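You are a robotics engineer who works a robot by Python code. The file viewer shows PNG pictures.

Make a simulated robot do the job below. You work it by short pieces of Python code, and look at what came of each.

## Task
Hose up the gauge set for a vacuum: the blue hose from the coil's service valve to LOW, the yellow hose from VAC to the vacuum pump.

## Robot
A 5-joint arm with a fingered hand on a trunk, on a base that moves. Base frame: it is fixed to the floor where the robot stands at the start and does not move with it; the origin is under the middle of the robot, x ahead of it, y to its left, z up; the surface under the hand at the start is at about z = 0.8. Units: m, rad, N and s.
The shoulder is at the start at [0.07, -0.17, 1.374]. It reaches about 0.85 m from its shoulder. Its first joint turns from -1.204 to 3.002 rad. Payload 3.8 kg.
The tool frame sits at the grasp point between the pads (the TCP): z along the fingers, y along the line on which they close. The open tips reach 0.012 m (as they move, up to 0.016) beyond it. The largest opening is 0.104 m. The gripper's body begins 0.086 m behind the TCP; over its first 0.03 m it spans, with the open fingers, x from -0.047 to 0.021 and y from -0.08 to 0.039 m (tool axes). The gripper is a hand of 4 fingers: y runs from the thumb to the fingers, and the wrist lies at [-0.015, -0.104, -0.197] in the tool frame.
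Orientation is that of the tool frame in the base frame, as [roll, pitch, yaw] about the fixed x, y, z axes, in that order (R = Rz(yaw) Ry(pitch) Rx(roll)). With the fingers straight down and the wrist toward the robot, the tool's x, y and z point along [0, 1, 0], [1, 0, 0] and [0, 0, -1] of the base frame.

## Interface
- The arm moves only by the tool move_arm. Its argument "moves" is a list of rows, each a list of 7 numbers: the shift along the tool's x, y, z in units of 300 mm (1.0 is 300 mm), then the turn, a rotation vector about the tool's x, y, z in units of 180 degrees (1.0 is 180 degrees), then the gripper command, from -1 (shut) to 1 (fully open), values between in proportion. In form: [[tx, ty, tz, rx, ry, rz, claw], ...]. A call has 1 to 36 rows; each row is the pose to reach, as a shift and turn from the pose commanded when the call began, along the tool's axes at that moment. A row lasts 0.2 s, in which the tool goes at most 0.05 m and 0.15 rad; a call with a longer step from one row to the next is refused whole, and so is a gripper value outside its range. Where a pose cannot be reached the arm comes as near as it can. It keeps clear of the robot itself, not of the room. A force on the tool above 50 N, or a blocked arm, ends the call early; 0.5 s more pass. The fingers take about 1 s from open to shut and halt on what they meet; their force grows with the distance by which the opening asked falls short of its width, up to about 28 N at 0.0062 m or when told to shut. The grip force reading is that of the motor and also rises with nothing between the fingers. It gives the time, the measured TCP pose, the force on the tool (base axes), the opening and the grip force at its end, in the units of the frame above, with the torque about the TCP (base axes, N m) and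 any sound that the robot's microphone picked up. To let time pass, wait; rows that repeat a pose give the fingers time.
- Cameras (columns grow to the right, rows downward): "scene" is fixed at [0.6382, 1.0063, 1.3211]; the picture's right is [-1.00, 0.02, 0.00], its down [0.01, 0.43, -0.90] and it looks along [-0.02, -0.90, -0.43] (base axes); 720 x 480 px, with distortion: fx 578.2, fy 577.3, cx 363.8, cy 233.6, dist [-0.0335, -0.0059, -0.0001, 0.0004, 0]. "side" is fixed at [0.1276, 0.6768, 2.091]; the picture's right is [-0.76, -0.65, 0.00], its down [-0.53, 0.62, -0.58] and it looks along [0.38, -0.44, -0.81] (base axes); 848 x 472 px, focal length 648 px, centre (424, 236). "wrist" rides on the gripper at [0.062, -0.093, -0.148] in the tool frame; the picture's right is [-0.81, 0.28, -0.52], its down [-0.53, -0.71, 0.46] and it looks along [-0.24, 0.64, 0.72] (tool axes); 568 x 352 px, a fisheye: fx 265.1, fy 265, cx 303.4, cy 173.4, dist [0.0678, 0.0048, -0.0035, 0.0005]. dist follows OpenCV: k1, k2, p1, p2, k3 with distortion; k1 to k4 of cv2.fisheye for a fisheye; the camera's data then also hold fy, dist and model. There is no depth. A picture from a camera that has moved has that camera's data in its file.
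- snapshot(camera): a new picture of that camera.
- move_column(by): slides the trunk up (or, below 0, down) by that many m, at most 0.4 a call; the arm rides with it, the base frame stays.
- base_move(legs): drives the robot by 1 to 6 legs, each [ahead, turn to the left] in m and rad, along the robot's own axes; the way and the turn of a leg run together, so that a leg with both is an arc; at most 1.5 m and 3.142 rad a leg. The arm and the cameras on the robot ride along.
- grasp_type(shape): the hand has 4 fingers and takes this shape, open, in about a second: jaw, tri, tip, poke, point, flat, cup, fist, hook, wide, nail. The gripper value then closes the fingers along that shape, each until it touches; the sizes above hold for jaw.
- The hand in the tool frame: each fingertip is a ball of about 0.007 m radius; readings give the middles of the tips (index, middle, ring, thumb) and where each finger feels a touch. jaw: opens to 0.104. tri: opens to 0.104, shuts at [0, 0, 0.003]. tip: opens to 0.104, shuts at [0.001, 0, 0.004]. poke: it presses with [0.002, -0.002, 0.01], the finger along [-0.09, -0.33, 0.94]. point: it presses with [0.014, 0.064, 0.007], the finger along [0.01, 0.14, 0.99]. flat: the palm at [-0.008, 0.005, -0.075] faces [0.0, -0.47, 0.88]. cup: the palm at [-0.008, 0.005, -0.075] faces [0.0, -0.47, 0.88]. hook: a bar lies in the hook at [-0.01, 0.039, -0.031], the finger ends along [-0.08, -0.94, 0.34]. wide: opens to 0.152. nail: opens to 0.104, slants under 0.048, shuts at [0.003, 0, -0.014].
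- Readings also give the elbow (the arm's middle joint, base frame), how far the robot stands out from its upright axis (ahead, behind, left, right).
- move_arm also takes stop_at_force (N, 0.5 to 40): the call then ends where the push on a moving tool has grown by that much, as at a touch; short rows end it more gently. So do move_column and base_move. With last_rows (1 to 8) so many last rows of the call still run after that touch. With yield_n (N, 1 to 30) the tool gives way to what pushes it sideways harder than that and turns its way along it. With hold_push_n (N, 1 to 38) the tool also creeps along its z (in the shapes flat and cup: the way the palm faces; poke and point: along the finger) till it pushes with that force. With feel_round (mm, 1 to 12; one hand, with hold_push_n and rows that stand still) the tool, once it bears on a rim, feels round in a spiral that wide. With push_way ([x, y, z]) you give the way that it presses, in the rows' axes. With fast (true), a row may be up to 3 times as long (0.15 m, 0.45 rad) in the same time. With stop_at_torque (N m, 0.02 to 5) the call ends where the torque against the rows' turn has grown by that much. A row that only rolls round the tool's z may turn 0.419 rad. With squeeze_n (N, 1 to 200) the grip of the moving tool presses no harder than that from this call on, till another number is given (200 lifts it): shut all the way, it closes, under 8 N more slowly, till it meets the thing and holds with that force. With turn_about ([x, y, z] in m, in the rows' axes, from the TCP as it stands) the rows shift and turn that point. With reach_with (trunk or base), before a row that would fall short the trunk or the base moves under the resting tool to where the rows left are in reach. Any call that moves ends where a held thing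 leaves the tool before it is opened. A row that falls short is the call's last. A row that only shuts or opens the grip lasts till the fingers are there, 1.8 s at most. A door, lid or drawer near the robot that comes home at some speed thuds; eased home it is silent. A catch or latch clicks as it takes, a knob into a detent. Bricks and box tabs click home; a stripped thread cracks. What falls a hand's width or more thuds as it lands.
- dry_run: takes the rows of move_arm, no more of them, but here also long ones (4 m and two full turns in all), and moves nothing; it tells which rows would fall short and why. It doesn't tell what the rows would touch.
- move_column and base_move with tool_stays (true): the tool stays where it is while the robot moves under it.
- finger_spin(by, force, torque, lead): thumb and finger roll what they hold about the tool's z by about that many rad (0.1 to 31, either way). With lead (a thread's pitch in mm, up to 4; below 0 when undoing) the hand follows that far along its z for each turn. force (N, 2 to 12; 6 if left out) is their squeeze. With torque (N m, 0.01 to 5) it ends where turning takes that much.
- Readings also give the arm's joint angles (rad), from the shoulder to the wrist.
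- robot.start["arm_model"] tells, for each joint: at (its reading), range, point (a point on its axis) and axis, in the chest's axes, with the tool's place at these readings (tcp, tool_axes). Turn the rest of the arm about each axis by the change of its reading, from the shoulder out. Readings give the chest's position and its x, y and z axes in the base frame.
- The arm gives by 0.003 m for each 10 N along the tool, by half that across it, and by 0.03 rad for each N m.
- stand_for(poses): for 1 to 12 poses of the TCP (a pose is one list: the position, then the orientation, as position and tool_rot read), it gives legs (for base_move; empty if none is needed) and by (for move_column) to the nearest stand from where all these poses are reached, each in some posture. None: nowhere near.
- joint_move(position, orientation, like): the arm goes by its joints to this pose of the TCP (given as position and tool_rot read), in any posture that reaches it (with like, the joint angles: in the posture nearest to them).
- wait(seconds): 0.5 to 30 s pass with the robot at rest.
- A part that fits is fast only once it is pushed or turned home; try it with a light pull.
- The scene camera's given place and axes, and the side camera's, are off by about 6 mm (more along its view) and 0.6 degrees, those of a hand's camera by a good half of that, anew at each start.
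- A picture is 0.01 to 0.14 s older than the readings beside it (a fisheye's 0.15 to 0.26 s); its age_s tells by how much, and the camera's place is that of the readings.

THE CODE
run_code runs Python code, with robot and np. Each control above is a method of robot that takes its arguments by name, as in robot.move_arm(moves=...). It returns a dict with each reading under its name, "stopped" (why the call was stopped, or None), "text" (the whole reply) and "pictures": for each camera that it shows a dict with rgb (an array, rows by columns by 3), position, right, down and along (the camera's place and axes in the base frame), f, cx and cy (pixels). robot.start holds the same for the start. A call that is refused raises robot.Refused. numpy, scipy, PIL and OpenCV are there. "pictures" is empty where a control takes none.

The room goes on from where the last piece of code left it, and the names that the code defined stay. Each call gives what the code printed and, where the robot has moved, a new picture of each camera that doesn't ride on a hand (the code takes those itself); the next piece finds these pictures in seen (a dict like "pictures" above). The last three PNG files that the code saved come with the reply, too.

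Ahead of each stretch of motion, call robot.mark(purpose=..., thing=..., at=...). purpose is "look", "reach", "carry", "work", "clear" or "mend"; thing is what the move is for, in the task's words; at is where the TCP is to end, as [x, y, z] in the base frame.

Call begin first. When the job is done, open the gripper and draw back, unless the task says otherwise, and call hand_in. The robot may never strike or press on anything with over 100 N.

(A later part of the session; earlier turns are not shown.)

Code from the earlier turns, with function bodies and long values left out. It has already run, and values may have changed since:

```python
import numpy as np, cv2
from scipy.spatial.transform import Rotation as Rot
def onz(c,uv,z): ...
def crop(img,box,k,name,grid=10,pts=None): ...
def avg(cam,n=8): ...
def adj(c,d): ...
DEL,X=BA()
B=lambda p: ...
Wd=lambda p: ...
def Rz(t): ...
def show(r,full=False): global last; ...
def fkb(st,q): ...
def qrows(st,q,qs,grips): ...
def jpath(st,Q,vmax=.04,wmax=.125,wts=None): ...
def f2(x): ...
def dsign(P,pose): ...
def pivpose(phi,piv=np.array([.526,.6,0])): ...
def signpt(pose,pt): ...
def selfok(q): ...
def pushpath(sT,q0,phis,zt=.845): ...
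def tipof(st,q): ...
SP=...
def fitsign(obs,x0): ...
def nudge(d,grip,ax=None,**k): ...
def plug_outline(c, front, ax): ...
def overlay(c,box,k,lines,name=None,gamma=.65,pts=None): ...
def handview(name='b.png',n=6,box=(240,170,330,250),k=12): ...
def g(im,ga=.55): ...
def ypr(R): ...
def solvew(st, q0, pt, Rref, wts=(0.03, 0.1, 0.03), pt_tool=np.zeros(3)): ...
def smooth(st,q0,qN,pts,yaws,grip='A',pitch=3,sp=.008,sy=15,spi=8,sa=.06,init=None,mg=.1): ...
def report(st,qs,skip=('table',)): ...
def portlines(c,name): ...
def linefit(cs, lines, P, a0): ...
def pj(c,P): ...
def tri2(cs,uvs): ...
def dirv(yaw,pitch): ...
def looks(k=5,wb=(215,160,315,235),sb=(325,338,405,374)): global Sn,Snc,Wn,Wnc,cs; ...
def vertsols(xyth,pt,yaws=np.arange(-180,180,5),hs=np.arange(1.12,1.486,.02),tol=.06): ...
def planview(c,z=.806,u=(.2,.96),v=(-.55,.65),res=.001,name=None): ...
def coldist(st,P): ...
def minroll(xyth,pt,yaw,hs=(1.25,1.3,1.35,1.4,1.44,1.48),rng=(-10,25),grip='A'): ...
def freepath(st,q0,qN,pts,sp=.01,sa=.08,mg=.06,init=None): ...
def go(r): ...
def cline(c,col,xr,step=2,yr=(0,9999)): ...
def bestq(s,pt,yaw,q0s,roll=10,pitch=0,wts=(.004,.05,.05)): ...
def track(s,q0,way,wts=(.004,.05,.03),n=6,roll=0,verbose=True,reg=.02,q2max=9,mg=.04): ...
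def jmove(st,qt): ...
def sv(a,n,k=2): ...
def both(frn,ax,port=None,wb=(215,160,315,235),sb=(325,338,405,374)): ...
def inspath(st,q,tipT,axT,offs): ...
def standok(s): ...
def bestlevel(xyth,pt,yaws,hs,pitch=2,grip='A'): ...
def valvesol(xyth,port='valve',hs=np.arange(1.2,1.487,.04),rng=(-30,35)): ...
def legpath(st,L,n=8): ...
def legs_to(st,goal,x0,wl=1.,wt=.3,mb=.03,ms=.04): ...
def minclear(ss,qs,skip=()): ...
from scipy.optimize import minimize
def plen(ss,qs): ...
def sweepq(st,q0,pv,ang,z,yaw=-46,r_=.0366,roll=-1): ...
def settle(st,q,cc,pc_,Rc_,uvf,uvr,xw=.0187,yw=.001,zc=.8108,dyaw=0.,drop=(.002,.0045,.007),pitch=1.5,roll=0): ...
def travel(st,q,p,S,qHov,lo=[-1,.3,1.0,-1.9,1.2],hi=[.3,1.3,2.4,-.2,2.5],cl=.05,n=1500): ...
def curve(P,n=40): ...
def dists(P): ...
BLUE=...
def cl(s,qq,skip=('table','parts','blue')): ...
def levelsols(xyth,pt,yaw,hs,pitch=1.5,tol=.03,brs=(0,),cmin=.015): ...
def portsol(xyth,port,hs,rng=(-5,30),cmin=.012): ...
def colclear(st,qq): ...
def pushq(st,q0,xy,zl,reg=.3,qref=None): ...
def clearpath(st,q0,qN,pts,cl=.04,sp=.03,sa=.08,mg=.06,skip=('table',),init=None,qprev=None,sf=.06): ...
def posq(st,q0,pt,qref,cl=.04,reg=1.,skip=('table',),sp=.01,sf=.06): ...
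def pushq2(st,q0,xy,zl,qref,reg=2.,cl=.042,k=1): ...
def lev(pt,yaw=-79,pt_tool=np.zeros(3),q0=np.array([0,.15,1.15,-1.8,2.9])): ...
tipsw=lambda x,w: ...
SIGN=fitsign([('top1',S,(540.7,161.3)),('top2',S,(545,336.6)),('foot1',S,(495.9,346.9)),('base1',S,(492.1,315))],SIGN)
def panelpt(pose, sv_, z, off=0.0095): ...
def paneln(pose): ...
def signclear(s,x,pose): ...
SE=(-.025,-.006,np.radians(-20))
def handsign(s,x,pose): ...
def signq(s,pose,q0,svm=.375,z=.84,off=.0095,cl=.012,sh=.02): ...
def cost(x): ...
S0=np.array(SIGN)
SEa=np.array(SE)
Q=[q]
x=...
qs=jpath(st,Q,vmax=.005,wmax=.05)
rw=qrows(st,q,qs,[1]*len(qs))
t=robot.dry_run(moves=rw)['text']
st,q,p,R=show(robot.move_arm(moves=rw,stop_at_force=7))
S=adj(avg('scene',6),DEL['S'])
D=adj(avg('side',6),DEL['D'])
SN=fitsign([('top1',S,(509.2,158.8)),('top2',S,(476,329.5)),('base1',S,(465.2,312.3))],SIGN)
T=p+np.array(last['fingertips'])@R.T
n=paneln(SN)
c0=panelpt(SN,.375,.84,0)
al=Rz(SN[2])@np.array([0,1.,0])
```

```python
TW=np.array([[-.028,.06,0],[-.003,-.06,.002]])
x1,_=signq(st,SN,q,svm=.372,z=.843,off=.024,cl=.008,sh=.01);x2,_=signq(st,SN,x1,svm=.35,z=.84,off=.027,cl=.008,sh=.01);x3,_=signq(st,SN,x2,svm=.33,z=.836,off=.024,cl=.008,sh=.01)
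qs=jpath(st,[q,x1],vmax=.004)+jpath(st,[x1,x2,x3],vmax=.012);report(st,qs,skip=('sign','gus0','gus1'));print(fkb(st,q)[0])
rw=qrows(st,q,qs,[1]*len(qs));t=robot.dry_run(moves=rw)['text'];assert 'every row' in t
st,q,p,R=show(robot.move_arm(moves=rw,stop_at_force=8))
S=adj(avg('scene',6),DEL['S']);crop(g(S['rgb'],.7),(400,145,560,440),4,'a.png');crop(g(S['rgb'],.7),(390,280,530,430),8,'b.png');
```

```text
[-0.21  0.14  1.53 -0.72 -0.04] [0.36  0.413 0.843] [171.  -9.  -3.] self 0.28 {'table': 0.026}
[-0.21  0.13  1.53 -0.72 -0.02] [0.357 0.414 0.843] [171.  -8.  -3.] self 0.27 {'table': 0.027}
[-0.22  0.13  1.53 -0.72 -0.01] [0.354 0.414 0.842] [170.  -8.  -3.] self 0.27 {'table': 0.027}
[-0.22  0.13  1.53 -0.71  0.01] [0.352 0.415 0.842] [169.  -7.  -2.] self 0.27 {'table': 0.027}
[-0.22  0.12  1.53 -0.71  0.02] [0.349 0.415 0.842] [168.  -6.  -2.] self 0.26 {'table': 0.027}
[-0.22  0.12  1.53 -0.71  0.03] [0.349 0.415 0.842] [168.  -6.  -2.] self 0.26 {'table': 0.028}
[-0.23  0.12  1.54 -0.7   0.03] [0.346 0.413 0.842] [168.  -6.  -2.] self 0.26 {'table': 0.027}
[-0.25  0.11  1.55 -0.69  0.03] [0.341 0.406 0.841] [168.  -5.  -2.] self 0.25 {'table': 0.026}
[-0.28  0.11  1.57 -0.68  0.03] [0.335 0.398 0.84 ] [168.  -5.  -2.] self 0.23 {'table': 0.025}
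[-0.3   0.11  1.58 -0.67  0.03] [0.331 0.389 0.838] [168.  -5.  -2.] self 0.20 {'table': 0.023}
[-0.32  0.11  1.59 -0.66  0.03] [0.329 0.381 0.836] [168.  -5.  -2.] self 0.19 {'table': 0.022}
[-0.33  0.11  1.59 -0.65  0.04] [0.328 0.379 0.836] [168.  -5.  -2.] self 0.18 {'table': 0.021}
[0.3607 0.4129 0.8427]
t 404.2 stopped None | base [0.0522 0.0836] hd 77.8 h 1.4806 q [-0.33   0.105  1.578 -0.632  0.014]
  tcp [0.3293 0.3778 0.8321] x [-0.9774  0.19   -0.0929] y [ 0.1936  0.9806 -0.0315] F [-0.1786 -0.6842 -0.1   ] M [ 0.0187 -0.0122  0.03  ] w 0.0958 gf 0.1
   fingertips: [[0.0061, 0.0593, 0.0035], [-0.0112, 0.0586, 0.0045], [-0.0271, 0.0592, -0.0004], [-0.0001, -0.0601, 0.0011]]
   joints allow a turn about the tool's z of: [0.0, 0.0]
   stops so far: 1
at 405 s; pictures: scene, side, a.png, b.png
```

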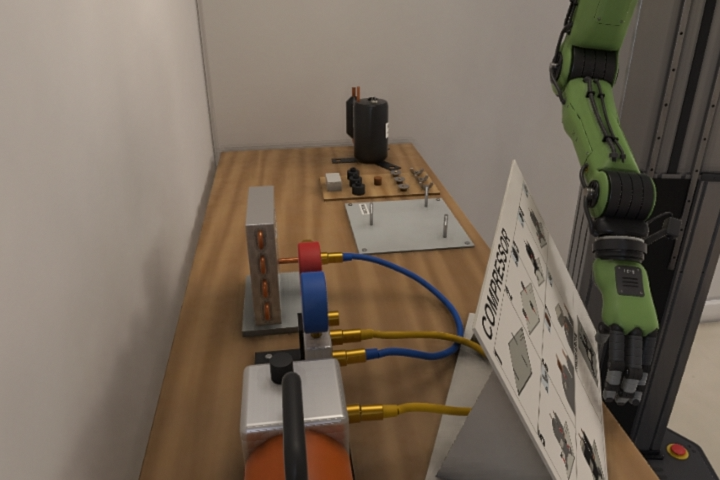

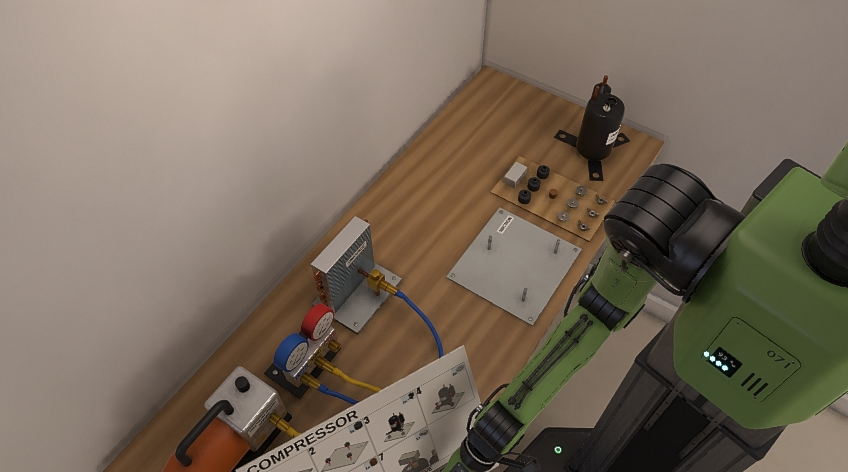

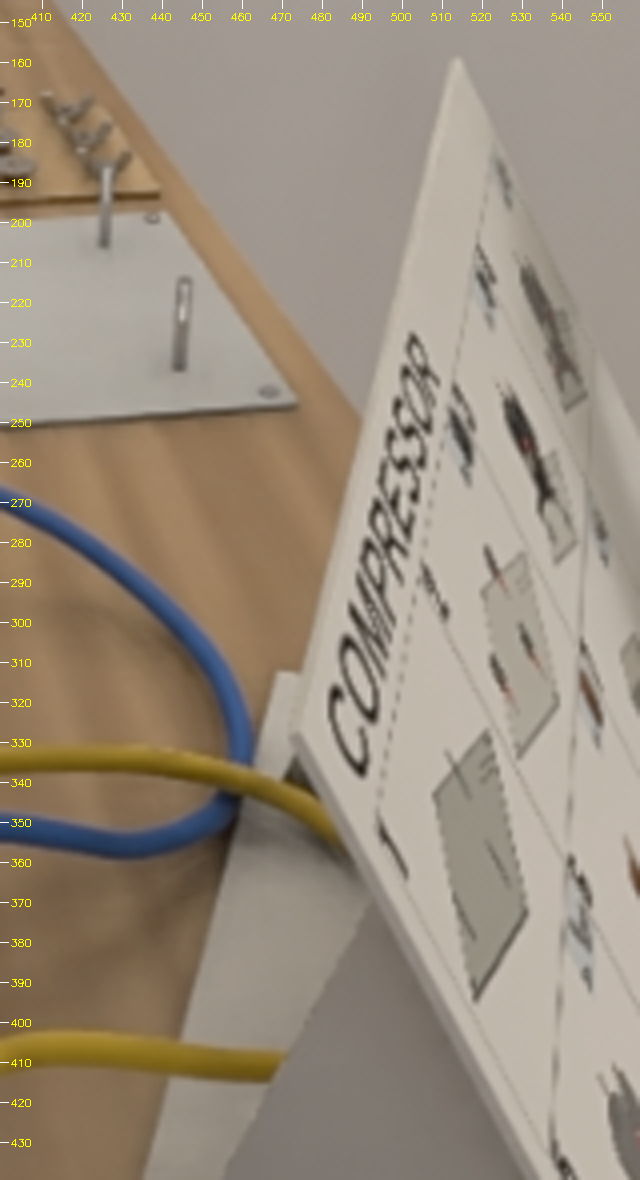

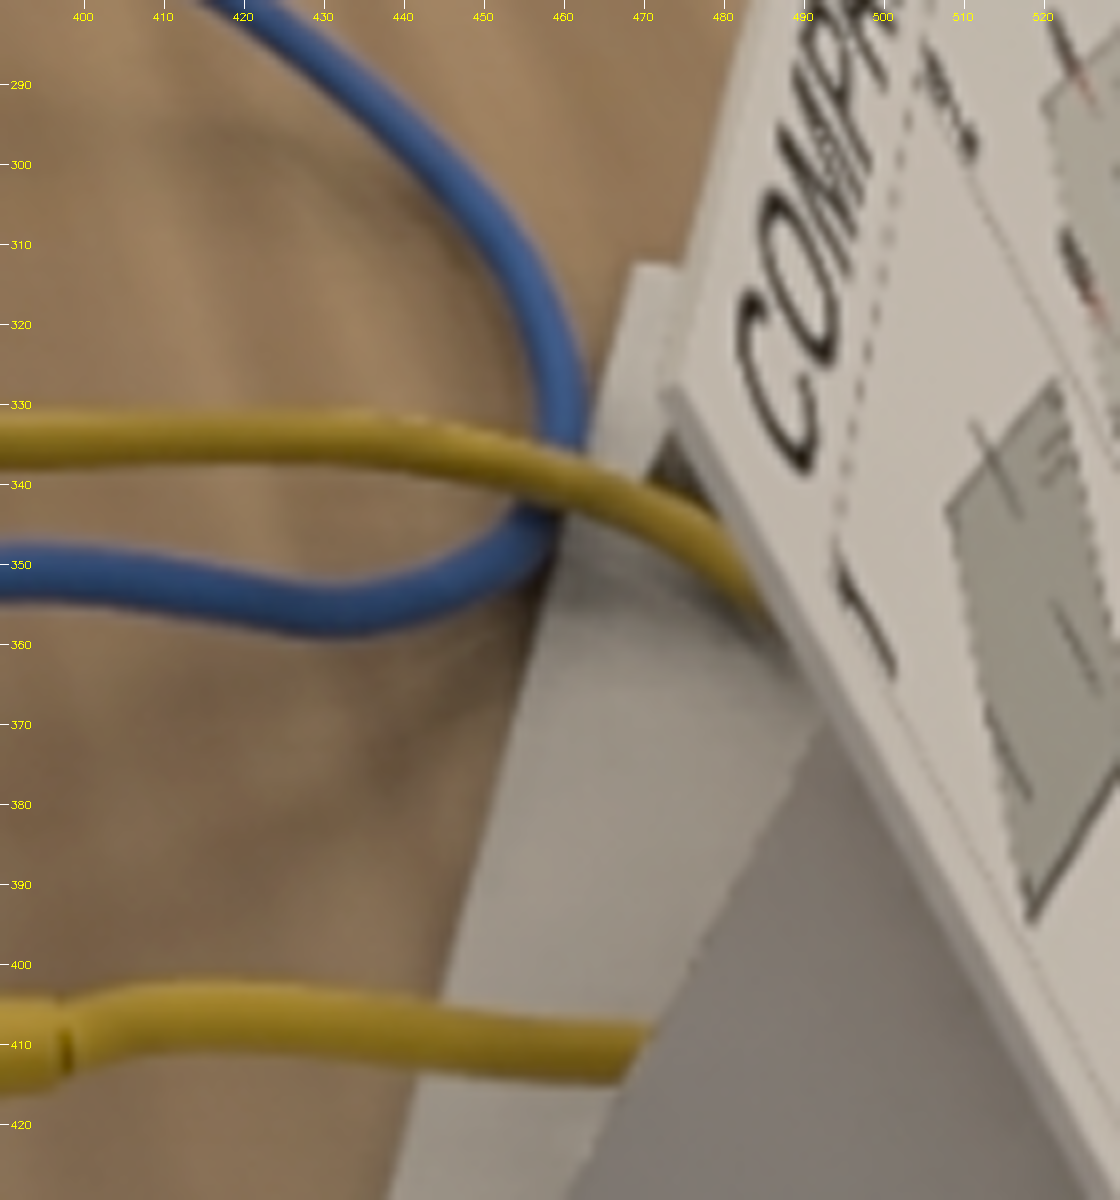

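```python
SN=fitsign([('top1',S,(514,158.8)),('top2',S,(473.3,328.4)),('base1',S,(469,312.3))],SN)
for k in SP: print(k,signpt(SN,SP[k]).round(3))
i0=np.argmin(abs(BLUE[:10,0]-.646));i1=len(BLUE)-10+np.argmin(abs(BLUE[-10:,0]-.646));Bs=BLUE[i0:i1+1];Lb=np.linalg.norm(np.diff(Bs,axis=0),axis=1).sum();print(Lb)
N=22;X0=curve(Bs,N+1);ds=Lb/N;A0=np.array([.646,.091,.87]);A1=np.array([.646,.353,.87]);EI=.003
def rod(x0,extra,w=1.,kend=1.):
    def res(x):
        X=np.vstack([A0,x.reshape(-1,3),A1]);E=np.diff(X,axis=0);l=np.linalg.norm(E,axis=1);Tn=E/l[:,None]
        k=np.sqrt(EI/ds)
        return np.r_[(l-ds)*np.sqrt(2e4),k*np.diff(Tn,axis=0).ravel(),k*kend*(Tn[0]-[-1,0,0]),k*kend*(Tn[-1]-[1,0,0]),np.sqrt(2*w*ds*(X[1:-1,2]-.3)),np.minimum(0,X[1:-1,2]-.808)*np.sqrt(2e3),extra(X)]
    o=minimize(lambda x:.5*np.sum(res(x)**2),x0[1:-1].ravel(),method='BFGS',options=dict(maxiter=1500,gtol=1e-5))
    return np.vstack([A0,o.x.reshape(-1,3),A1]),o.fun
import time;t_=time.time()
for w,ke in[(1,1.4),(2,1.4),(2,.5)]:
    X,e=rod(X0,lambda X:[],w,ke);print(w,ke,X[::2].round(3).tolist(),time.time()-t_)
```

```text
sign du -0.0560 dv -0.0022 rot -24.9 res [-0.3  0.5 -0.   0.2  0.4 -0.7] centre-line shifts [0.0606, 0.0545, 0.0561, 0.0659]
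top1 [0.432 0.201 1.062]
top2 [0.612 0.577 1.062]
foot1 [0.495 0.262 0.804]
foot2 [0.602 0.491 0.804]
base1 [0.469 0.183 0.804]
base2 [0.646 0.561 0.804]
bot1 [0.296 0.266 0.804]
0.4535912208564597
1 1.4 [[0.646, 0.091, 0.87], [0.605, 0.095, 0.865], [0.568, 0.108, 0.853], [0.537, 0.131, 0.839], [0.514, 0.163, 0.826], [0.502, 0.201, 0.819], [0.502, 0.242, 0.819], [0.514, 0.281, 0.826], [0.537, 0.313, 0.839], [0.568, 0.336, 0.853], [0.605, 0.349, 0.865], [0.646, 0.353, 0.87]] 1.2748756408691406
2 1.4 [[0.646, 0.091, 0.87], [0.606, 0.095, 0.863], [0.57, 0.108, 0.847], [0.54, 0.131, 0.83], [0.518, 0.163, 0.816], [0.506, 0.201, 0.809], [0.507, 0.242, 0.809], [0.518, 0.281, 0.816], [0.54, 0.313, 0.83], [0.57, 0.336, 0.847], [0.606, 0.349, 0.863], [0.646, 0.353, 0.87]] 2.169304847717285
2 0.5 [[0.646, 0.091, 0.87], [0.608, 0.098, 0.855], [0.573, 0.11, 0.838], [0.541, 0.132, 0.823], [0.516, 0.163, 0.812], [0.503, 0.201, 0.808], [0.503, 0.242, 0.808], [0.517, 0.281, 0.812], [0.541, 0.312, 0.823], [0.573, 0.333, 0.838], [0.608, 0.346, 0.855], [0.646, 0.353, 0.87]] 3.428884983062744
at 405 s; pictures: none, as the robot has not moved
```

```python
Lb=.475;ds=Lb/N
Xr,e0=rod(X0,lambda X:[],1.5,1.);print(Xr[8:17].round(3).tolist())
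th=np.radians(-24.9);nn=np.array([np.cos(th),np.sin(th),0]);tt=np.array([-np.sin(th),np.cos(th),0])
j=int(np.argmin(Xr@nn+10*(Xr[:,2]>.818)));c0=Xr[j]@nn;print('contact',j,Xr[j])
K=2e3
print('sticking');X=Xr
for d in(.006,.011,.02,.031,.045):
    tg=Xr[j]+nn*d;tg[2]=.808
    X,e=rod(X,lambda X:(X[j]-tg)*np.sqrt(K),1.5,1.);F=K*(tg-X[j]);print(d,'Fn %.2f Ft %.2f Fz %.2f'%(F@nn,F@tt,F[2]),X[[6,9,11,13,16]].round(3).tolist())
print('frictionless');X=Xr
for d in(.006,.011,.02,.031,.045,.06):
    X,e=rod(X,lambda X:np.minimum(0,X@nn-c0-d)*np.sqrt(K),1.5,1.);F=-K*np.minimum(0,X@nn-c0-d).sum();k=int(np.argmin(X@nn));print(d,'Fn %.2f'%F,'contact',k,X[k].round(3),'apex',X[np.argmin(X[:,0])].round(3),'zmax',X[:,2].max().round(3))
print('swayed and stuck')
for jj in(13,14,15):
  X=Xr
  for tv in(0,-.02,-.04,-.06,-.08):
    tg=Xr[jj]+tt*tv;tg=tg+nn*(c0+.031-tg@nn);tg[2]=.808
    X,e=rod(X,lambda X:np.r_[(X[jj]-tg)*np.sqrt(K),np.minimum(0,X@nn-c0-.031)*np.sqrt(K)*(X[:,1]>.2)],1.5,1.);F=K*(tg-X[jj])+nn*(-K*(np.minimum(0,X@nn-c0-.031)*(X[:,1]>.2)).sum());print(jj,tv,tg.round(3),'Fn %.2f Ft %.2f Fz %.2f'%(F@nn,F@tt,F[2]),'apex',X[np.argmin(X[:,0])].round(3))
```

```text
[[0.507, 0.16, 0.816], [0.498, 0.18, 0.811], [0.492, 0.2, 0.809], [0.491, 0.222, 0.808], [0.492, 0.243, 0.809], [0.498, 0.264, 0.811], [0.507, 0.283, 0.816], [0.518, 0.301, 0.822], [0.532, 0.315, 0.829]]
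contact 14 [0.5066 0.2834 0.8158]
sticking
code288:9: RuntimeWarning: invalid value encountered in sqrt
  return np.r_[(l-ds)*np.sqrt(2e4),k*np.diff(Tn,axis=0).ravel(),k*kend*(Tn[0]-[-1,0,0]),k*kend*(Tn[-1]-[1,0,0]),np.sqrt(2*w*ds*(X[1:-1,2]-.3)),np.minimum(0,X[1:-1,2]-.808)*np.sqrt(2e3),extra(X)]
code288:9: RuntimeWarning: invalid value encountered in sqrt
  return np.r_[(l-ds)*np.sqrt(2e4),k*np.diff(Tn,axis=0).ravel(),k*kend*(Tn[0]-[-1,0,0]),k*kend*(Tn[-1]-[1,0,0]),np.sqrt(2*w*ds*(X[1:-1,2]-.3)),np.minimum(0,X[1:-1,2]-.808)*np.sqrt(2e3),extra(X)]
code288:9: RuntimeWarning: invalid value encountered in sqrt
  return np.r_[(l-ds)*np.sqrt(2e4),k*np.diff(Tn,axis=0).ravel(),k*kend*(Tn[0]-[-1,0,0]),k*kend*(Tn[-1]-[1,0,0]),np.sqrt(2*w*ds*(X[1:-1,2]-.3)),np.minimum(0,X[1:-1,2]-.808)*np.sqrt(2e3),extra(X)]
0.006 Fn -1262119.18 Ft 56.89 Fz 1638774.90 [[0.55, 0.113, 0.84], [0.485, 0.196, 0.811], [0.51, 0.17, 0.819], [0.497, 0.279, 0.818], [0.563, 0.348, 0.845]]
0.011 Fn -1262109.18 Ft 56.89 Fz 1638774.90 [[0.55, 0.113, 0.84], [0.485, 0.196, 0.811], [0.51, 0.17, 0.819], [0.497, 0.279, 0.818], [0.563, 0.348, 0.845]]
0.02 Fn -1262091.18 Ft 56.89 Fz 1638774.90 [[0.55, 0.113, 0.84], [0.485, 0.196, 0.811], [0.51, 0.17, 0.819], [0.497, 0.279, 0.818], [0.563, 0.348, 0.845]]
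0.031 Fn -1262069.18 Ft 56.89 Fz 1638774.90 [[0.55, 0.113, 0.84], [0.485, 0.196, 0.811], [0.51, 0.17, 0.819], [0.497, 0.279, 0.818], [0.563, 0.348, 0.845]]
0.045 Fn -1262041.18 Ft 56.89 Fz 1638774.90 [[0.55, 0.113, 0.84], [0.485, 0.196, 0.811], [0.51, 0.17, 0.819], [0.497, 0.279, 0.818], [0.563, 0.348, 0.845]]
frictionless
0.006 Fn 0.18 contact 14 [0.51  0.277 0.815] apex [0.492 0.216 0.808] zmax 0.87
0.011 Fn 0.30 contact 13 [0.505 0.254 0.81 ] apex [0.493 0.19  0.809] zmax 0.87
0.02 Fn 0.47 contact 13 [0.511 0.246 0.81 ] apex [0.495 0.183 0.809] zmax 0.87
0.031 Fn 0.63 contact 13 [0.519 0.237 0.81 ] apex [0.498 0.154 0.811] zmax 0.87
0.045 Fn 0.83 contact 12 [0.52  0.206 0.808] apex [0.502 0.144 0.811] zmax 0.87
0.06 Fn 1.14 contact 11 [0.522 0.175 0.808] apex [0.508 0.113 0.815] zmax 0.87
swayed and stuck
13 0 [0.526 0.251 0.808] Fn 1.19 Ft 1.00 Fz 0.24 apex [0.504 0.168 0.812]
13 -0.02 [0.517 0.233 0.808] Fn 0.43 Ft -0.51 Fz -0.64 apex [0.496 0.151 0.812]
13 -0.04 [0.509 0.215 0.808] Fn -3.33 Ft -9.15 Fz -4.03 apex [0.49  0.159 0.81 ]
13 -0.06 [0.501 0.197 0.808] Fn -8.15 Ft -27.34 Fz -8.39 apex [0.485 0.149 0.808]
13 -0.08 [0.492 0.179 0.808] Fn -12.75 Ft -45.62 Fz -12.50 apex [0.483 0.138 0.808]
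14 0 [0.535 0.27  0.808] Fn 1.18 Ft 0.99 Fz 0.09 apex [0.504 0.168 0.812]
14 -0.02 [0.526 0.252 0.808] Fn 0.22 Ft -0.97 Fz -1.23 apex [0.497 0.151 0.812]
14 -0.04 [0.518 0.234 0.808] Fn -4.44 Ft -12.92 Fz -5.43 apex [0.491 0.16  0.809]
14 -0.06 [0.509 0.216 0.808] Fn -10.34 Ft -30.69 Fz -10.58 apex [0.484 0.152 0.809]
14 -0.08 [0.501 0.198 0.808] Fn -15.42 Ft -49.58 Fz -15.14 apex [0.482 0.141 0.809]
15 0 [0.543 0.289 0.808] Fn 1.04 Ft 0.83 Fz -0.47 apex [0.504 0.167 0.812]
15 -0.02 [0.535 0.271 0.808] Fn -0.70 Ft -2.54 Fz -2.46 apex [0.497 0.15  0.812]
15 -0.04 [0.526 0.253 0.808] Fn -7.04 Ft -16.96 Fz -8.02 apex [0.492 0.161 0.809]
15 -0.06 [0.518 0.234 0.808] Fn -13.47 Ft -35.11 Fz -13.69 apex [0.486 0.152 0.809]
15 -0.08 [0.51  0.216 0.808] Fn -19.03 Ft -54.66 Fz -18.68 apex [0.482 0.144 0.809]
at 405 s; pictures: none, as the robot has not moved
```

```python
SO=np.array([-.023,-.010,np.radians(-15)]);S0=np.array(SN);print({k:signpt(SO,SP[k]).round(3) for k in SP})
Q=[q];x=q
for f in(0,.25,.5,.75,1.):
    x,c_=signq(st,tuple(S0+(SO-S0)*f),x,svm=.332,z=.836+.003*f,off=.0146-.002*f,cl=.008,sh=.01);Q.append(x)
qs=jpath(st,Q,vmax=.005,wmax=.03);print(len(qs));report(st,Q,skip=('sign','gus0','gus1'));print(handsign(st,Q[-1],tuple(SO)).round(3))
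rw=qrows(st,q,qs,[1]*len(qs));t=robot.dry_run(moves=rw)['text'];assert 'every row' in t
st,q,p,R=show(robot.move_arm(moves=rw,stop_at_force=15))
S=adj(avg('scene',6),DEL['S']);crop(g(S['rgb'],.7),(380,140,540,440),4,'a.png');crop(g(S['rgb'],.7),(320,240,500,430),6,'b.png');
```

```text
{'top1': array([0.502, 0.19 , 1.062]), 'top2': array([0.615, 0.592, 1.062]), 'foot1': array([0.553, 0.261, 0.804]), 'foot2': array([0.62 , 0.505, 0.804]), 'base1': array([0.541, 0.178, 0.804]), 'base2': array([0.651, 0.581, 0.804]), 'bot1': array([0.357, 0.231, 0.804])}
Traceback (most recent call last):
  File "code8", line 9, in Ry
    def Ry(t): return rod(np.array([0,1.,0]),t)
                      ~~~^^^^^^^^^^^^^^^^^^^^^^
  File "code288", line 10, in rod
    o=minimize(lambda x:.5*np.sum(res(x)**2),x0[1:-1].ravel(),method='BFGS',options=dict(maxiter=1500,gtol=1e-5))
  File "code288", line 10, in <lambda>
    o=minimize(lambda x:.5*np.sum(res(x)**2),x0[1:-1].ravel(),method='BFGS',options=dict(maxiter=1500,gtol=1e-5))
                                  ~~~^^^
  File "code288", line 7, in res
    X=np.vstack([A0,x.reshape(-1,3),A1]);E=np.diff(X,axis=0);l=np.linalg.norm(E,axis=1);Tn=E/l[:,None]
                    ~~~~~~~~~^^^^^^
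ValueError: cannot reshape array of size 1 into shape (3)
at 405 s; pictures: none, as the robot has not moved
```

```python
hoserod=rod
def rod(a,t): return Rot.from_rotvec(np.asarray(a,float)*t).as_matrix()
import dis,types
new={'N','X0','ds','A0','A1','EI','Lb','K','j','th','nn','tt','c0','X','e','F','d','k','w','Xr','Bs','i0','i1','time','n','al','T','S0','SO','TW','HX','HN','HO','YEL','P','Q','L','rod','cost','o','off','lev','fr','tp','pv','tg','a','t0','x','x1','x2','x3','SN','SE','W','S','D','c','cl','ref','pts','port','tip','ax','r1','r2','r3','t','jj','tv','ke','e0','t_','f','s','r'}
def gl(co):
    s={i.argval for i in dis.get_instructions(co) if i.opname=='LOAD_GLOBAL'}
    for c_ in co.co_consts:
        if isinstance(c_,types.CodeType): s|=gl(c_)
    return s
for nm,fn in list(globals().items()):
    if isinstance(fn,types.FunctionType) and fn.__code__.co_filename.startswith('code'):
        u_=gl(fn.__code__)&new
        if u_: print(nm,fn.__code__.co_filename,u_)
print(fkb(st,q)[0],p,ypr(fkb(st,q)[1]),ypr(R))
```

```text
Rx code8 {'rod'}
Ry code8 {'rod'}
fk code8 {'rod'}
refit code22 {'S0'}
rodE code58 {'EI'}
levelsols code227 {'cl'}
signq code276 {'TW'}
handsign code276 {'HX'}
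hoserod code288 {'A1', 'EI', 'ds', 'A0'}
[0.3299 0.378  0.8329] [0.3293 0.3778 0.8321] [169.0771  -5.2421  -1.7269] [168.997   -5.3285  -1.8023]
at 405 s; pictures: none, as the robot has not moved
```

```python
SA=np.array(SN);Q=[q];x=q
for f in(0,.25,.5,.75,1.):
    x,c_=signq(st,tuple(SA+(SO-SA)*f),x,svm=.332,z=.836+.003*f,off=.0146-.002*f,cl=.008,sh=.01);Q.append(x)
qs=jpath(st,Q,vmax=.005,wmax=.03);print(len(qs));report(st,Q,skip=('sign','gus0','gus1'));print(handsign(st,Q[-1],tuple(SO)).round(3))
rw=qrows(st,q,qs,[1]*len(qs));t=robot.dry_run(moves=rw)['text'];assert 'every row' in t
st,q,p,R=show(robot.move_arm(moves=rw,stop_at_force=15))
S=adj(avg('scene',6),DEL['S']);crop(g(S['rgb'],.7),(380,140,540,440),4,'a.png');crop(g(S['rgb'],.7),(320,240,500,430),6,'b.png');
```

```text
15
[-0.33  0.1   1.58 -0.63  0.01] [0.33  0.378 0.833] [169.  -5.  -2.] self 0.18 {'table': 0.019}
[-0.32  0.12  1.58 -0.65  0.06] [0.336 0.38  0.836] [167.  -4.  -2.] self 0.20 {'table': 0.021}
[-0.34  0.14  1.59 -0.65  0.02] [0.347 0.372 0.836] [169.  -7.  -2.] self 0.21 {'table': 0.021}
[-0.35  0.16  1.6  -0.65 -0.02] [0.358 0.364 0.836] [172.  -9.  -3.] self 0.22 {'table': 0.02}
[-0.36  0.19  1.6  -0.64 -0.06] [0.369 0.356 0.836] [175. -12.  -3.] self 0.23 {'table': 0.019, 'yel': 0.071}
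[-0.37  0.21  1.6  -0.62 -0.1 ] [0.381 0.348 0.836] [177. -14.  -4.] self 0.24 {'table': 0.019, 'yel': 0.061}
[0.018 0.031 0.04  0.041 0.063 0.031 0.024 0.05 ]
t 410.4 stopped None | base [0.0503 0.0833] hd 77.8 h 1.4798 q [-0.37   0.215  1.611 -0.644 -0.075]
  tcp [0.3808 0.3493 0.8394] x [-0.9681  0.0697 -0.2406] y [ 0.089   0.9935 -0.0704] F [-8.9937  2.3331  3.9   ] M [-0.2439  0.068  -0.53  ] w 0.1024 gf 0.1
   fingertips: [[0.0061, 0.0593, 0.0035], [-0.0112, 0.0586, 0.0045], [-0.0276, 0.0603, -0.0001], [0.0074, -0.0568, 0.0018]]
   touch: [-, -, -, [0.0022, -0.0625, 0.0074]]
   joints allow a turn about the tool's z of: [0.0, 0.0]
   stops so far: 1
at 410 s; pictures: scene, side, a.png, b.png
```

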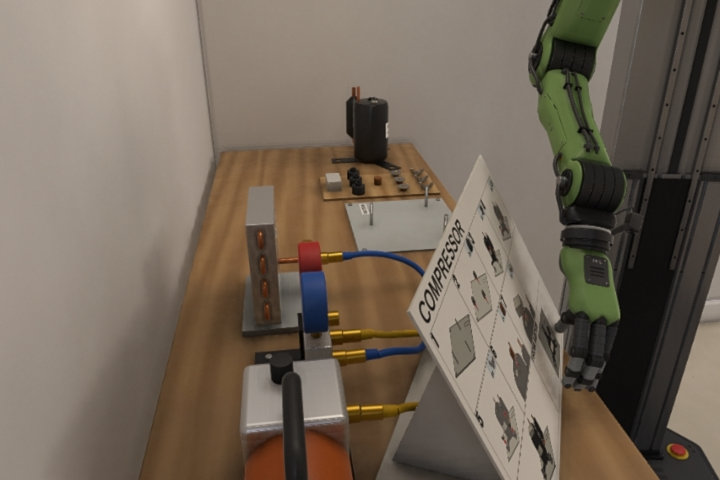

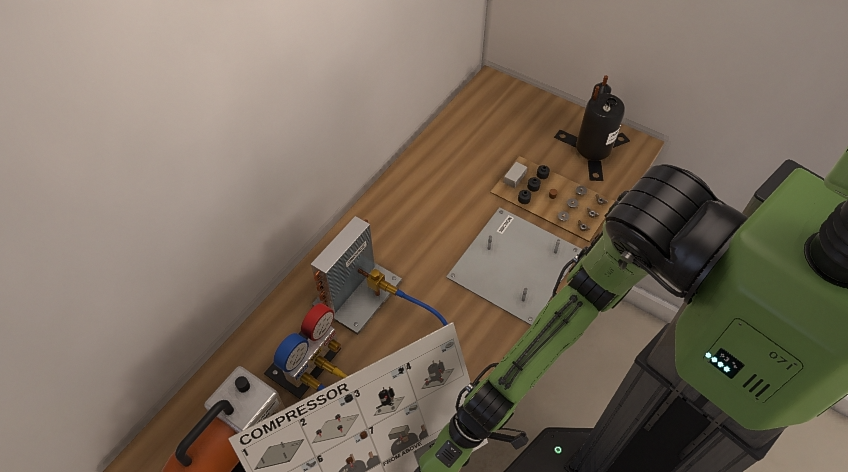

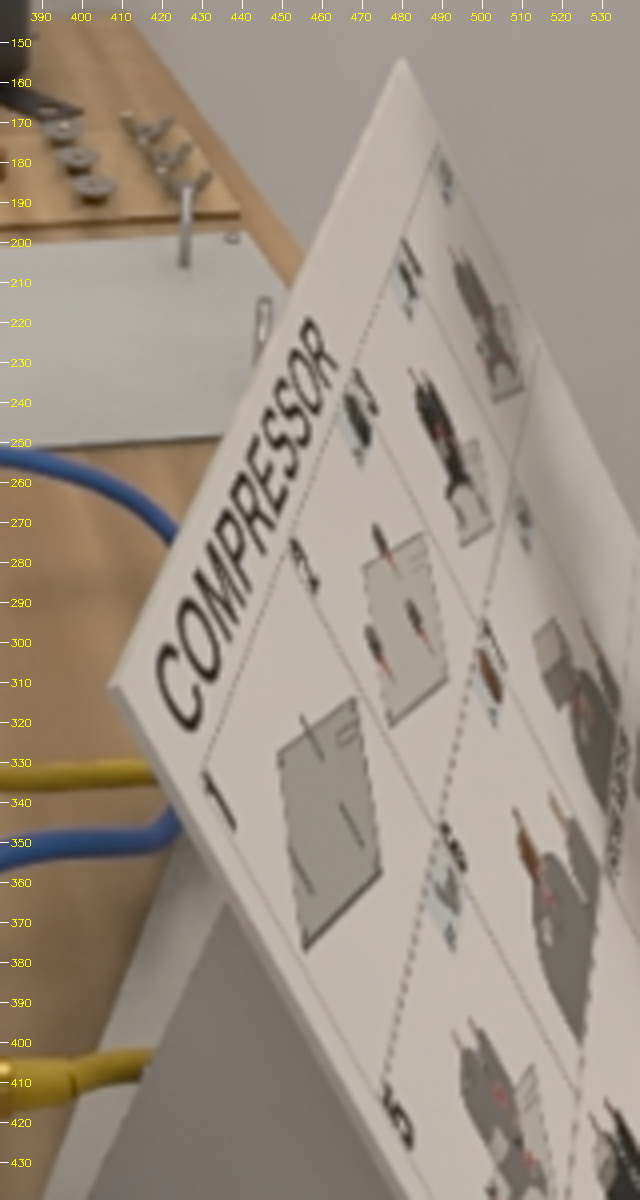

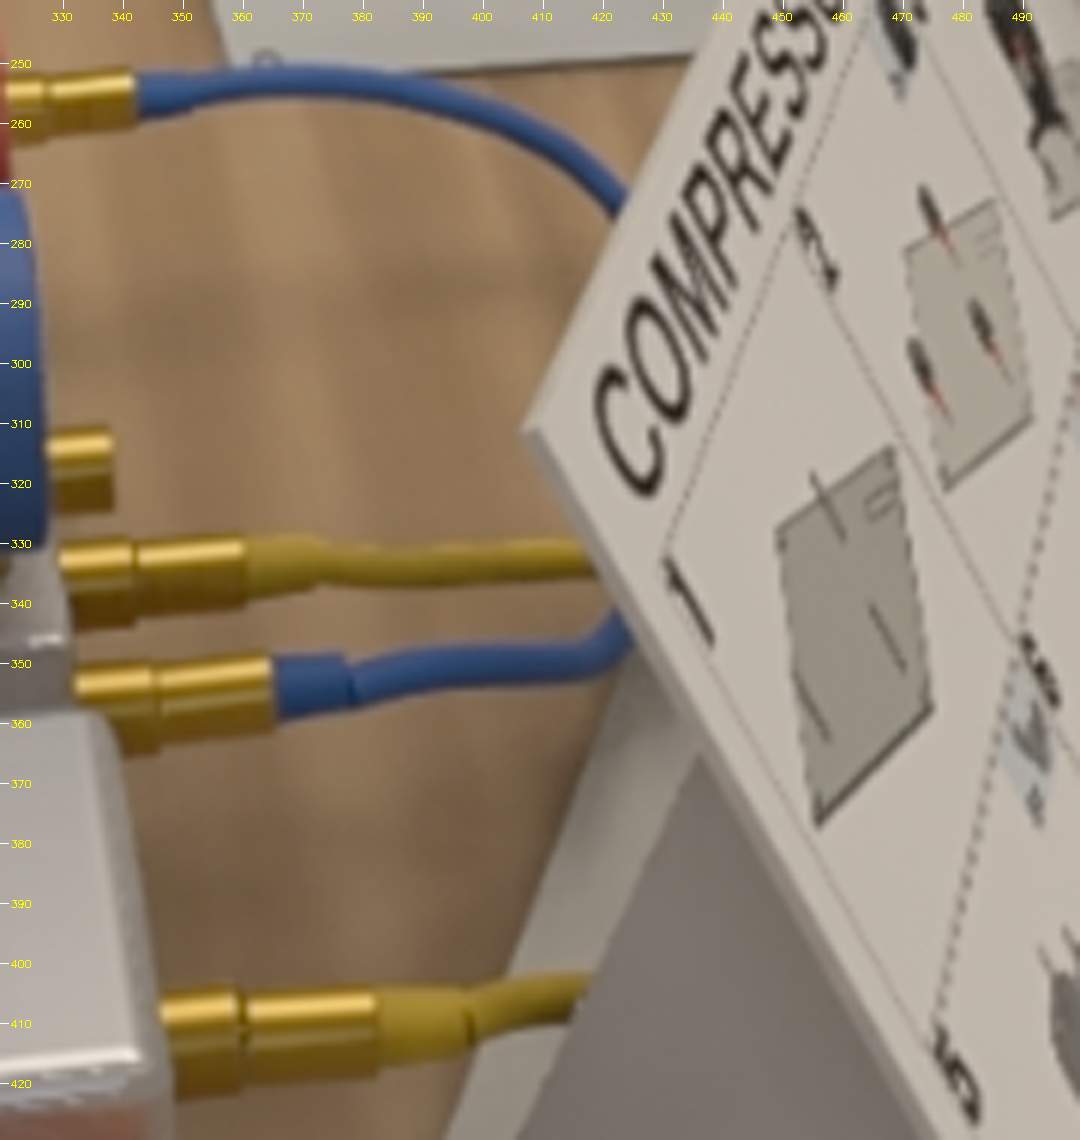

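```python
D=adj(avg('side',6),DEL['D']);crop(g(D['rgb'],.7),(200,290,480,472),5,'c.png');crop(g(S['rgb'],.7),(330,380,450,480),9,'b.png')
SN=fitsign([('top1',S,(480,154)),('top2',S,(407.5,310.5))],SN)
for k in SP: print(k,signpt(SN,SP[k]).round(3),pj(S,signpt(SN,SP[k])).round(1),pj(D,signpt(SN,SP[k])).round(1))
```

```text
sign du -0.0145 dv -0.0319 rot -25.7 res [-0.   0.1  0.  -0. ] centre-line shifts [0.011, 0.0259, 0.035, 0.0587]
top1 [0.47  0.172 1.062] [[480.  154.1]] [[453.1 321.4]]
top2 [0.656 0.546 1.062] [[407.5 310.5]] [[228.5 436.9]]
foot1 [0.534 0.232 0.804] [[437.3 333.3]] [[407.4 386.4]]
foot2 [0.645 0.46  0.804] [[393.8 459.5]] [[295.5 447.6]]
base1 [0.507 0.153 0.804] [[441.2 303.6]] [[439.1 364.2]]
base2 [0.689 0.529 0.804] [[363.9 517. ]] [[254.8 464.4]]
bot1 [0.336 0.239 0.804] [[563.7 324.2]] [[487.5 442.1]]
at 410 s; pictures: c.png, b.png
```

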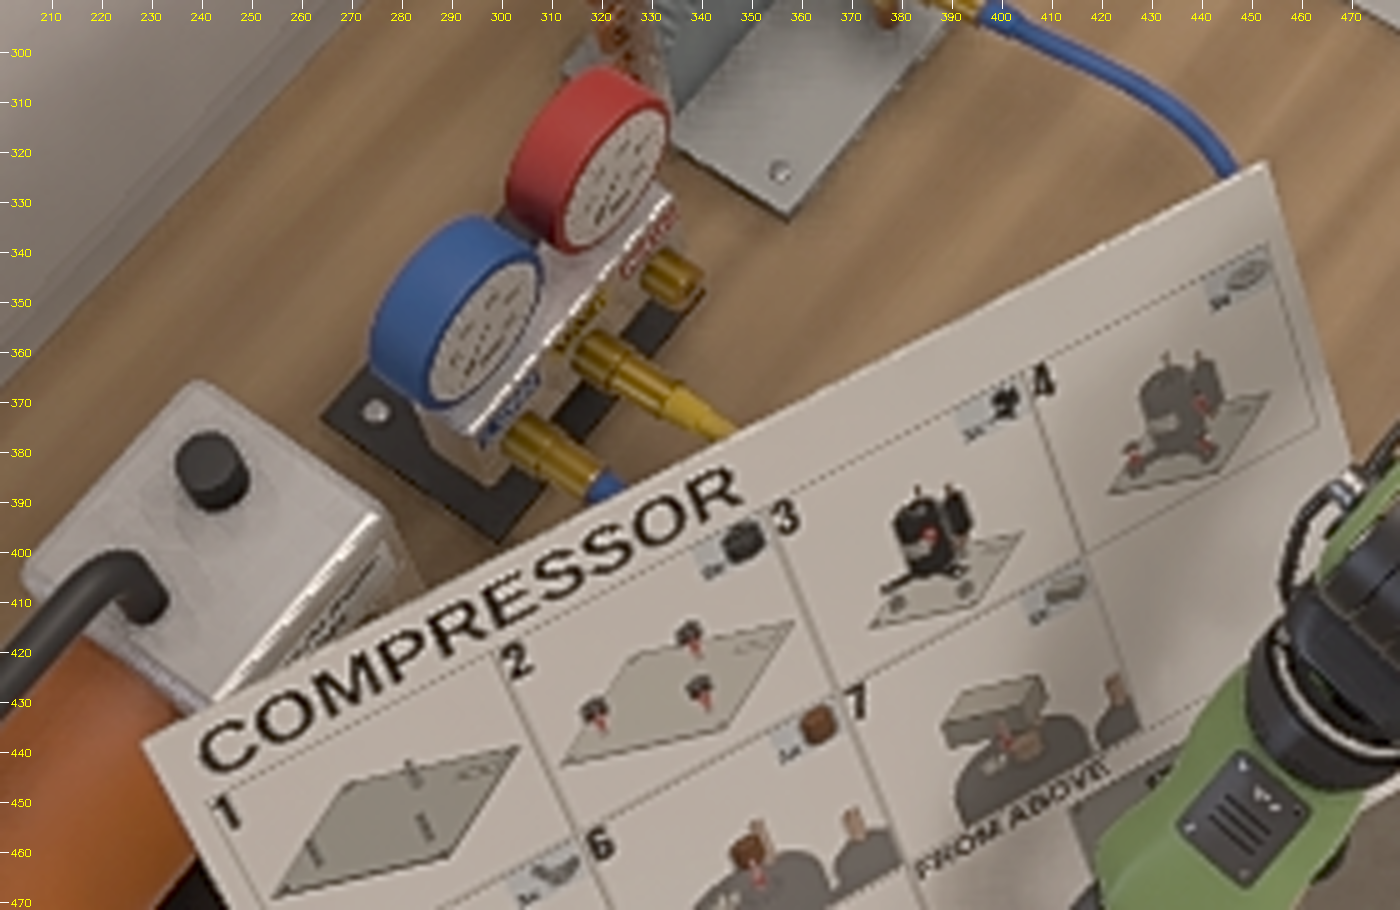

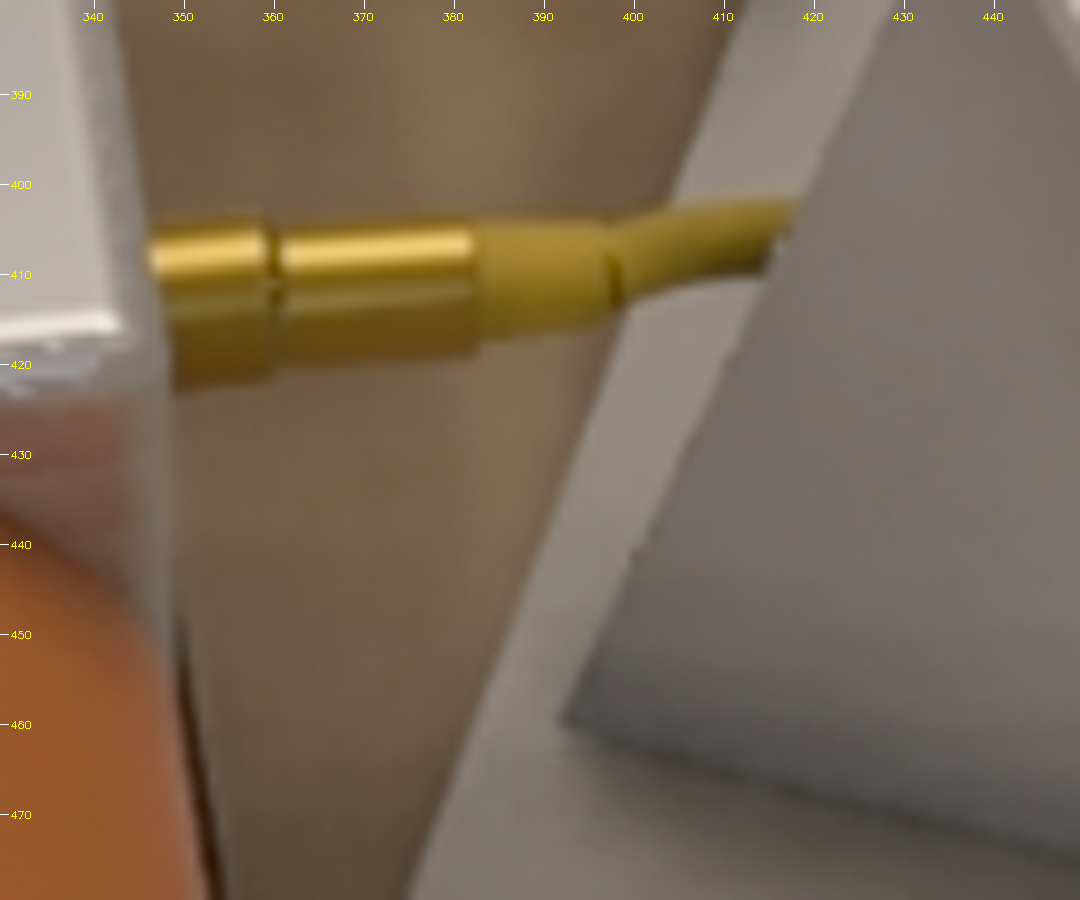

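```python
def backoff(dn,dt=0.,dz=0.,vm=.002):
    th_=SN[2];nv=np.array([np.cos(th_),np.sin(th_),0]);tv_=np.array([-np.sin(th_),np.cos(th_),0])
    pm,Rm=fkb(st,q);tb=np.array([0,-.06,.002]);x=solvew(st,q,pm+Rm@tb+nv*dn+tv_*dt+[0,0,dz],Rm,wts=(.03,.03,.1),pt_tool=tb)
    qs=jpath(st,[q,x],vmax=vm);return qrows(st,q,qs+[x,x],[1]*(len(qs)+2))
rw=backoff(-.018);print(len(rw))
st,q,p,R=show(robot.move_arm(moves=rw))
S=adj(avg('scene',6),DEL['S']);crop(g(S['rgb'],.7),(380,140,540,440),4,'a.png');
```

```text
14
t 413.6 stopped None | base [0.0503 0.0833] hd 77.8 h 1.4813 q [-0.365  0.175  1.609 -0.644 -0.112]
  tcp [0.365  0.3548 0.8359] x [-0.9733  0.0544 -0.2231] y [ 0.0707  0.9953 -0.0658] F [-2.4701  1.2879  1.3   ] M [-0.0397  0.0045 -0.1   ] w 0.1024 gf 0.0
   mean force: [-0.95, 0.36, 0.79]
   fingertips: [[0.0061, 0.0593, 0.0035], [-0.0112, 0.0586, 0.0045], [-0.0276, 0.0603, -0.0001], [0.0003, -0.0547, 0.0015]]
   touch: [-, -, -, [-0.0073, -0.0625, 0.0059]]
   joints allow a turn about the tool's z of: [0.0, 0.0]
   stops so far: 1
at 414 s; pictures: scene, side, a.png
```

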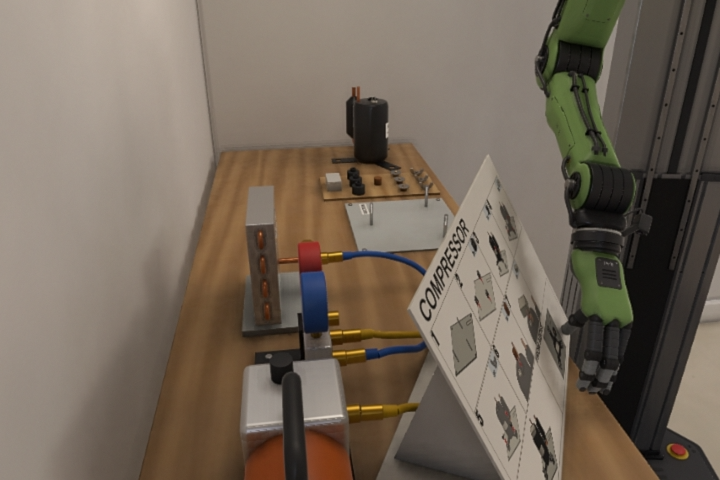

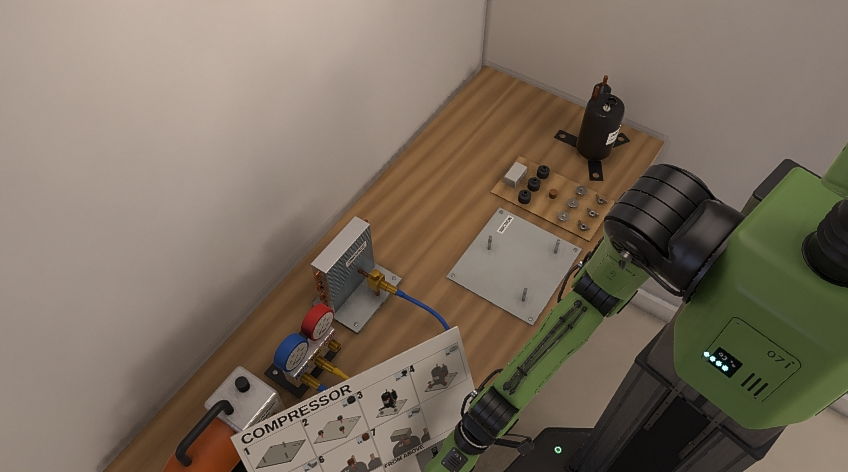

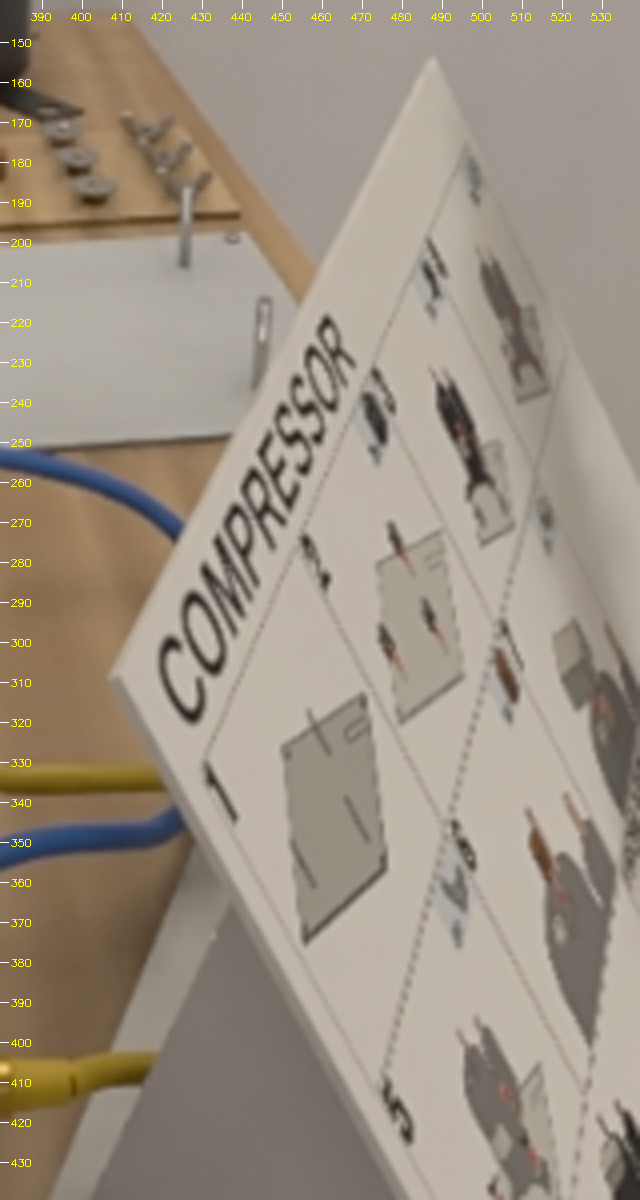

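```python
SN=fitsign([('top1',S,(488,153.5)),('top2',S,(407.3,308.5))],SN)
for k in SP: print(k,signpt(SN,SP[k]).round(3),pj(S,signpt(SN,SP[k])).round(1))
crop(g(S['rgb'],.7),(320,300,480,480),6,'b.png');
```

```text
sign du -0.0195 dv -0.0309 rot -27.3 res [-0.1  0.7  0.  -0.2] centre-line shifts [0.0158, 0.0273, 0.0365, 0.0612]
top1 [0.459 0.174 1.062] [[487.9 154.2]]
top2 [0.655 0.543 1.062] [[407.3 308.3]]
foot1 [0.525 0.232 0.804] [[443.3 332.9]]
foot2 [0.642 0.457 0.804] [[395.9 457.4]]
base1 [0.495 0.154 0.804] [[448.2 303.4]]
base2 [0.688 0.525 0.804] [[364.3 513.5]]
bot1 [0.327 0.245 0.804] [[570.9 325.9]]
at 414 s; pictures: b.png
```

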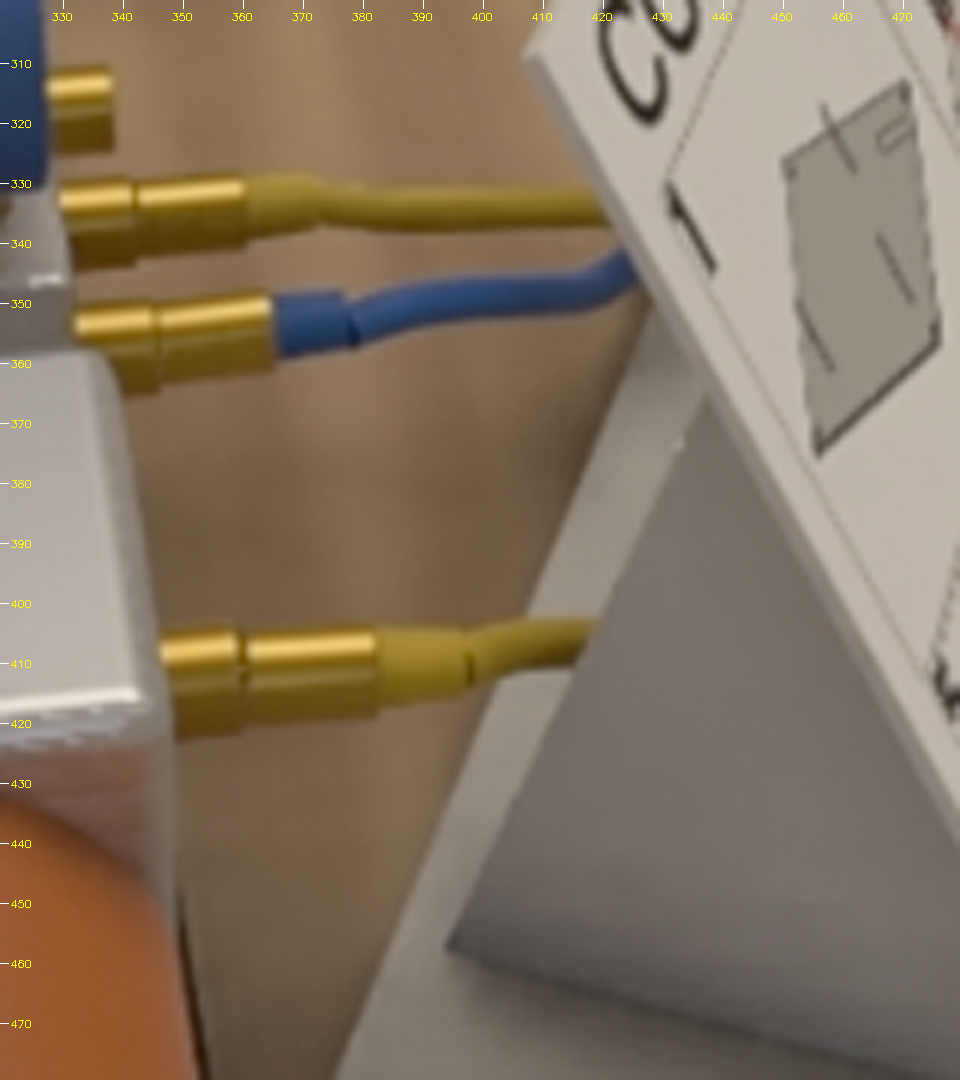

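```python
rw=backoff(-.032,dt=-.005,dz=.003,vm=.003);print(len(rw))
st,q,p,R=show(robot.move_arm(moves=rw))
S=adj(avg('scene',6),DEL['S']);crop(g(S['rgb'],.7),(380,140,540,440),4,'a.png');crop(g(S['rgb'],.7),(320,300,480,480),6,'b.png');
D=adj(avg('side',4),DEL['D']);print(B(onz(D,(291,416),.802)),B(onz(D,(260,455),.802)))
```

```text
15
t 416.8 stopped None | base [0.0511 0.0815] hd 77.8 h 1.4792 q [-0.361  0.108  1.632 -0.663 -0.148]
  tcp [0.3328 0.3652 0.8393] x [-0.9814  0.0509 -0.1849] y [ 0.0626  0.9964 -0.0575] F [-0.1874  0.122  -0.1   ] M [ 0.0122  0.0187 -0.01  ] w 0.0958 gf 0.0
   mean force: [-0.41, 0.14, 0.35]
   fingertips: [[0.0061, 0.0593, 0.0035], [-0.0112, 0.0586, 0.0045], [-0.0276, 0.0603, -0.0001], [0.0006, -0.0584, 0.001]]
   joints allow a turn about the tool's z of: [0.0, 0.0]
   stops so far: 1
[0.6952 0.4157 0.802 ] [0.6941 0.5096 0.802 ]
at 419 s; pictures: scene, side, a.png, b.png
```

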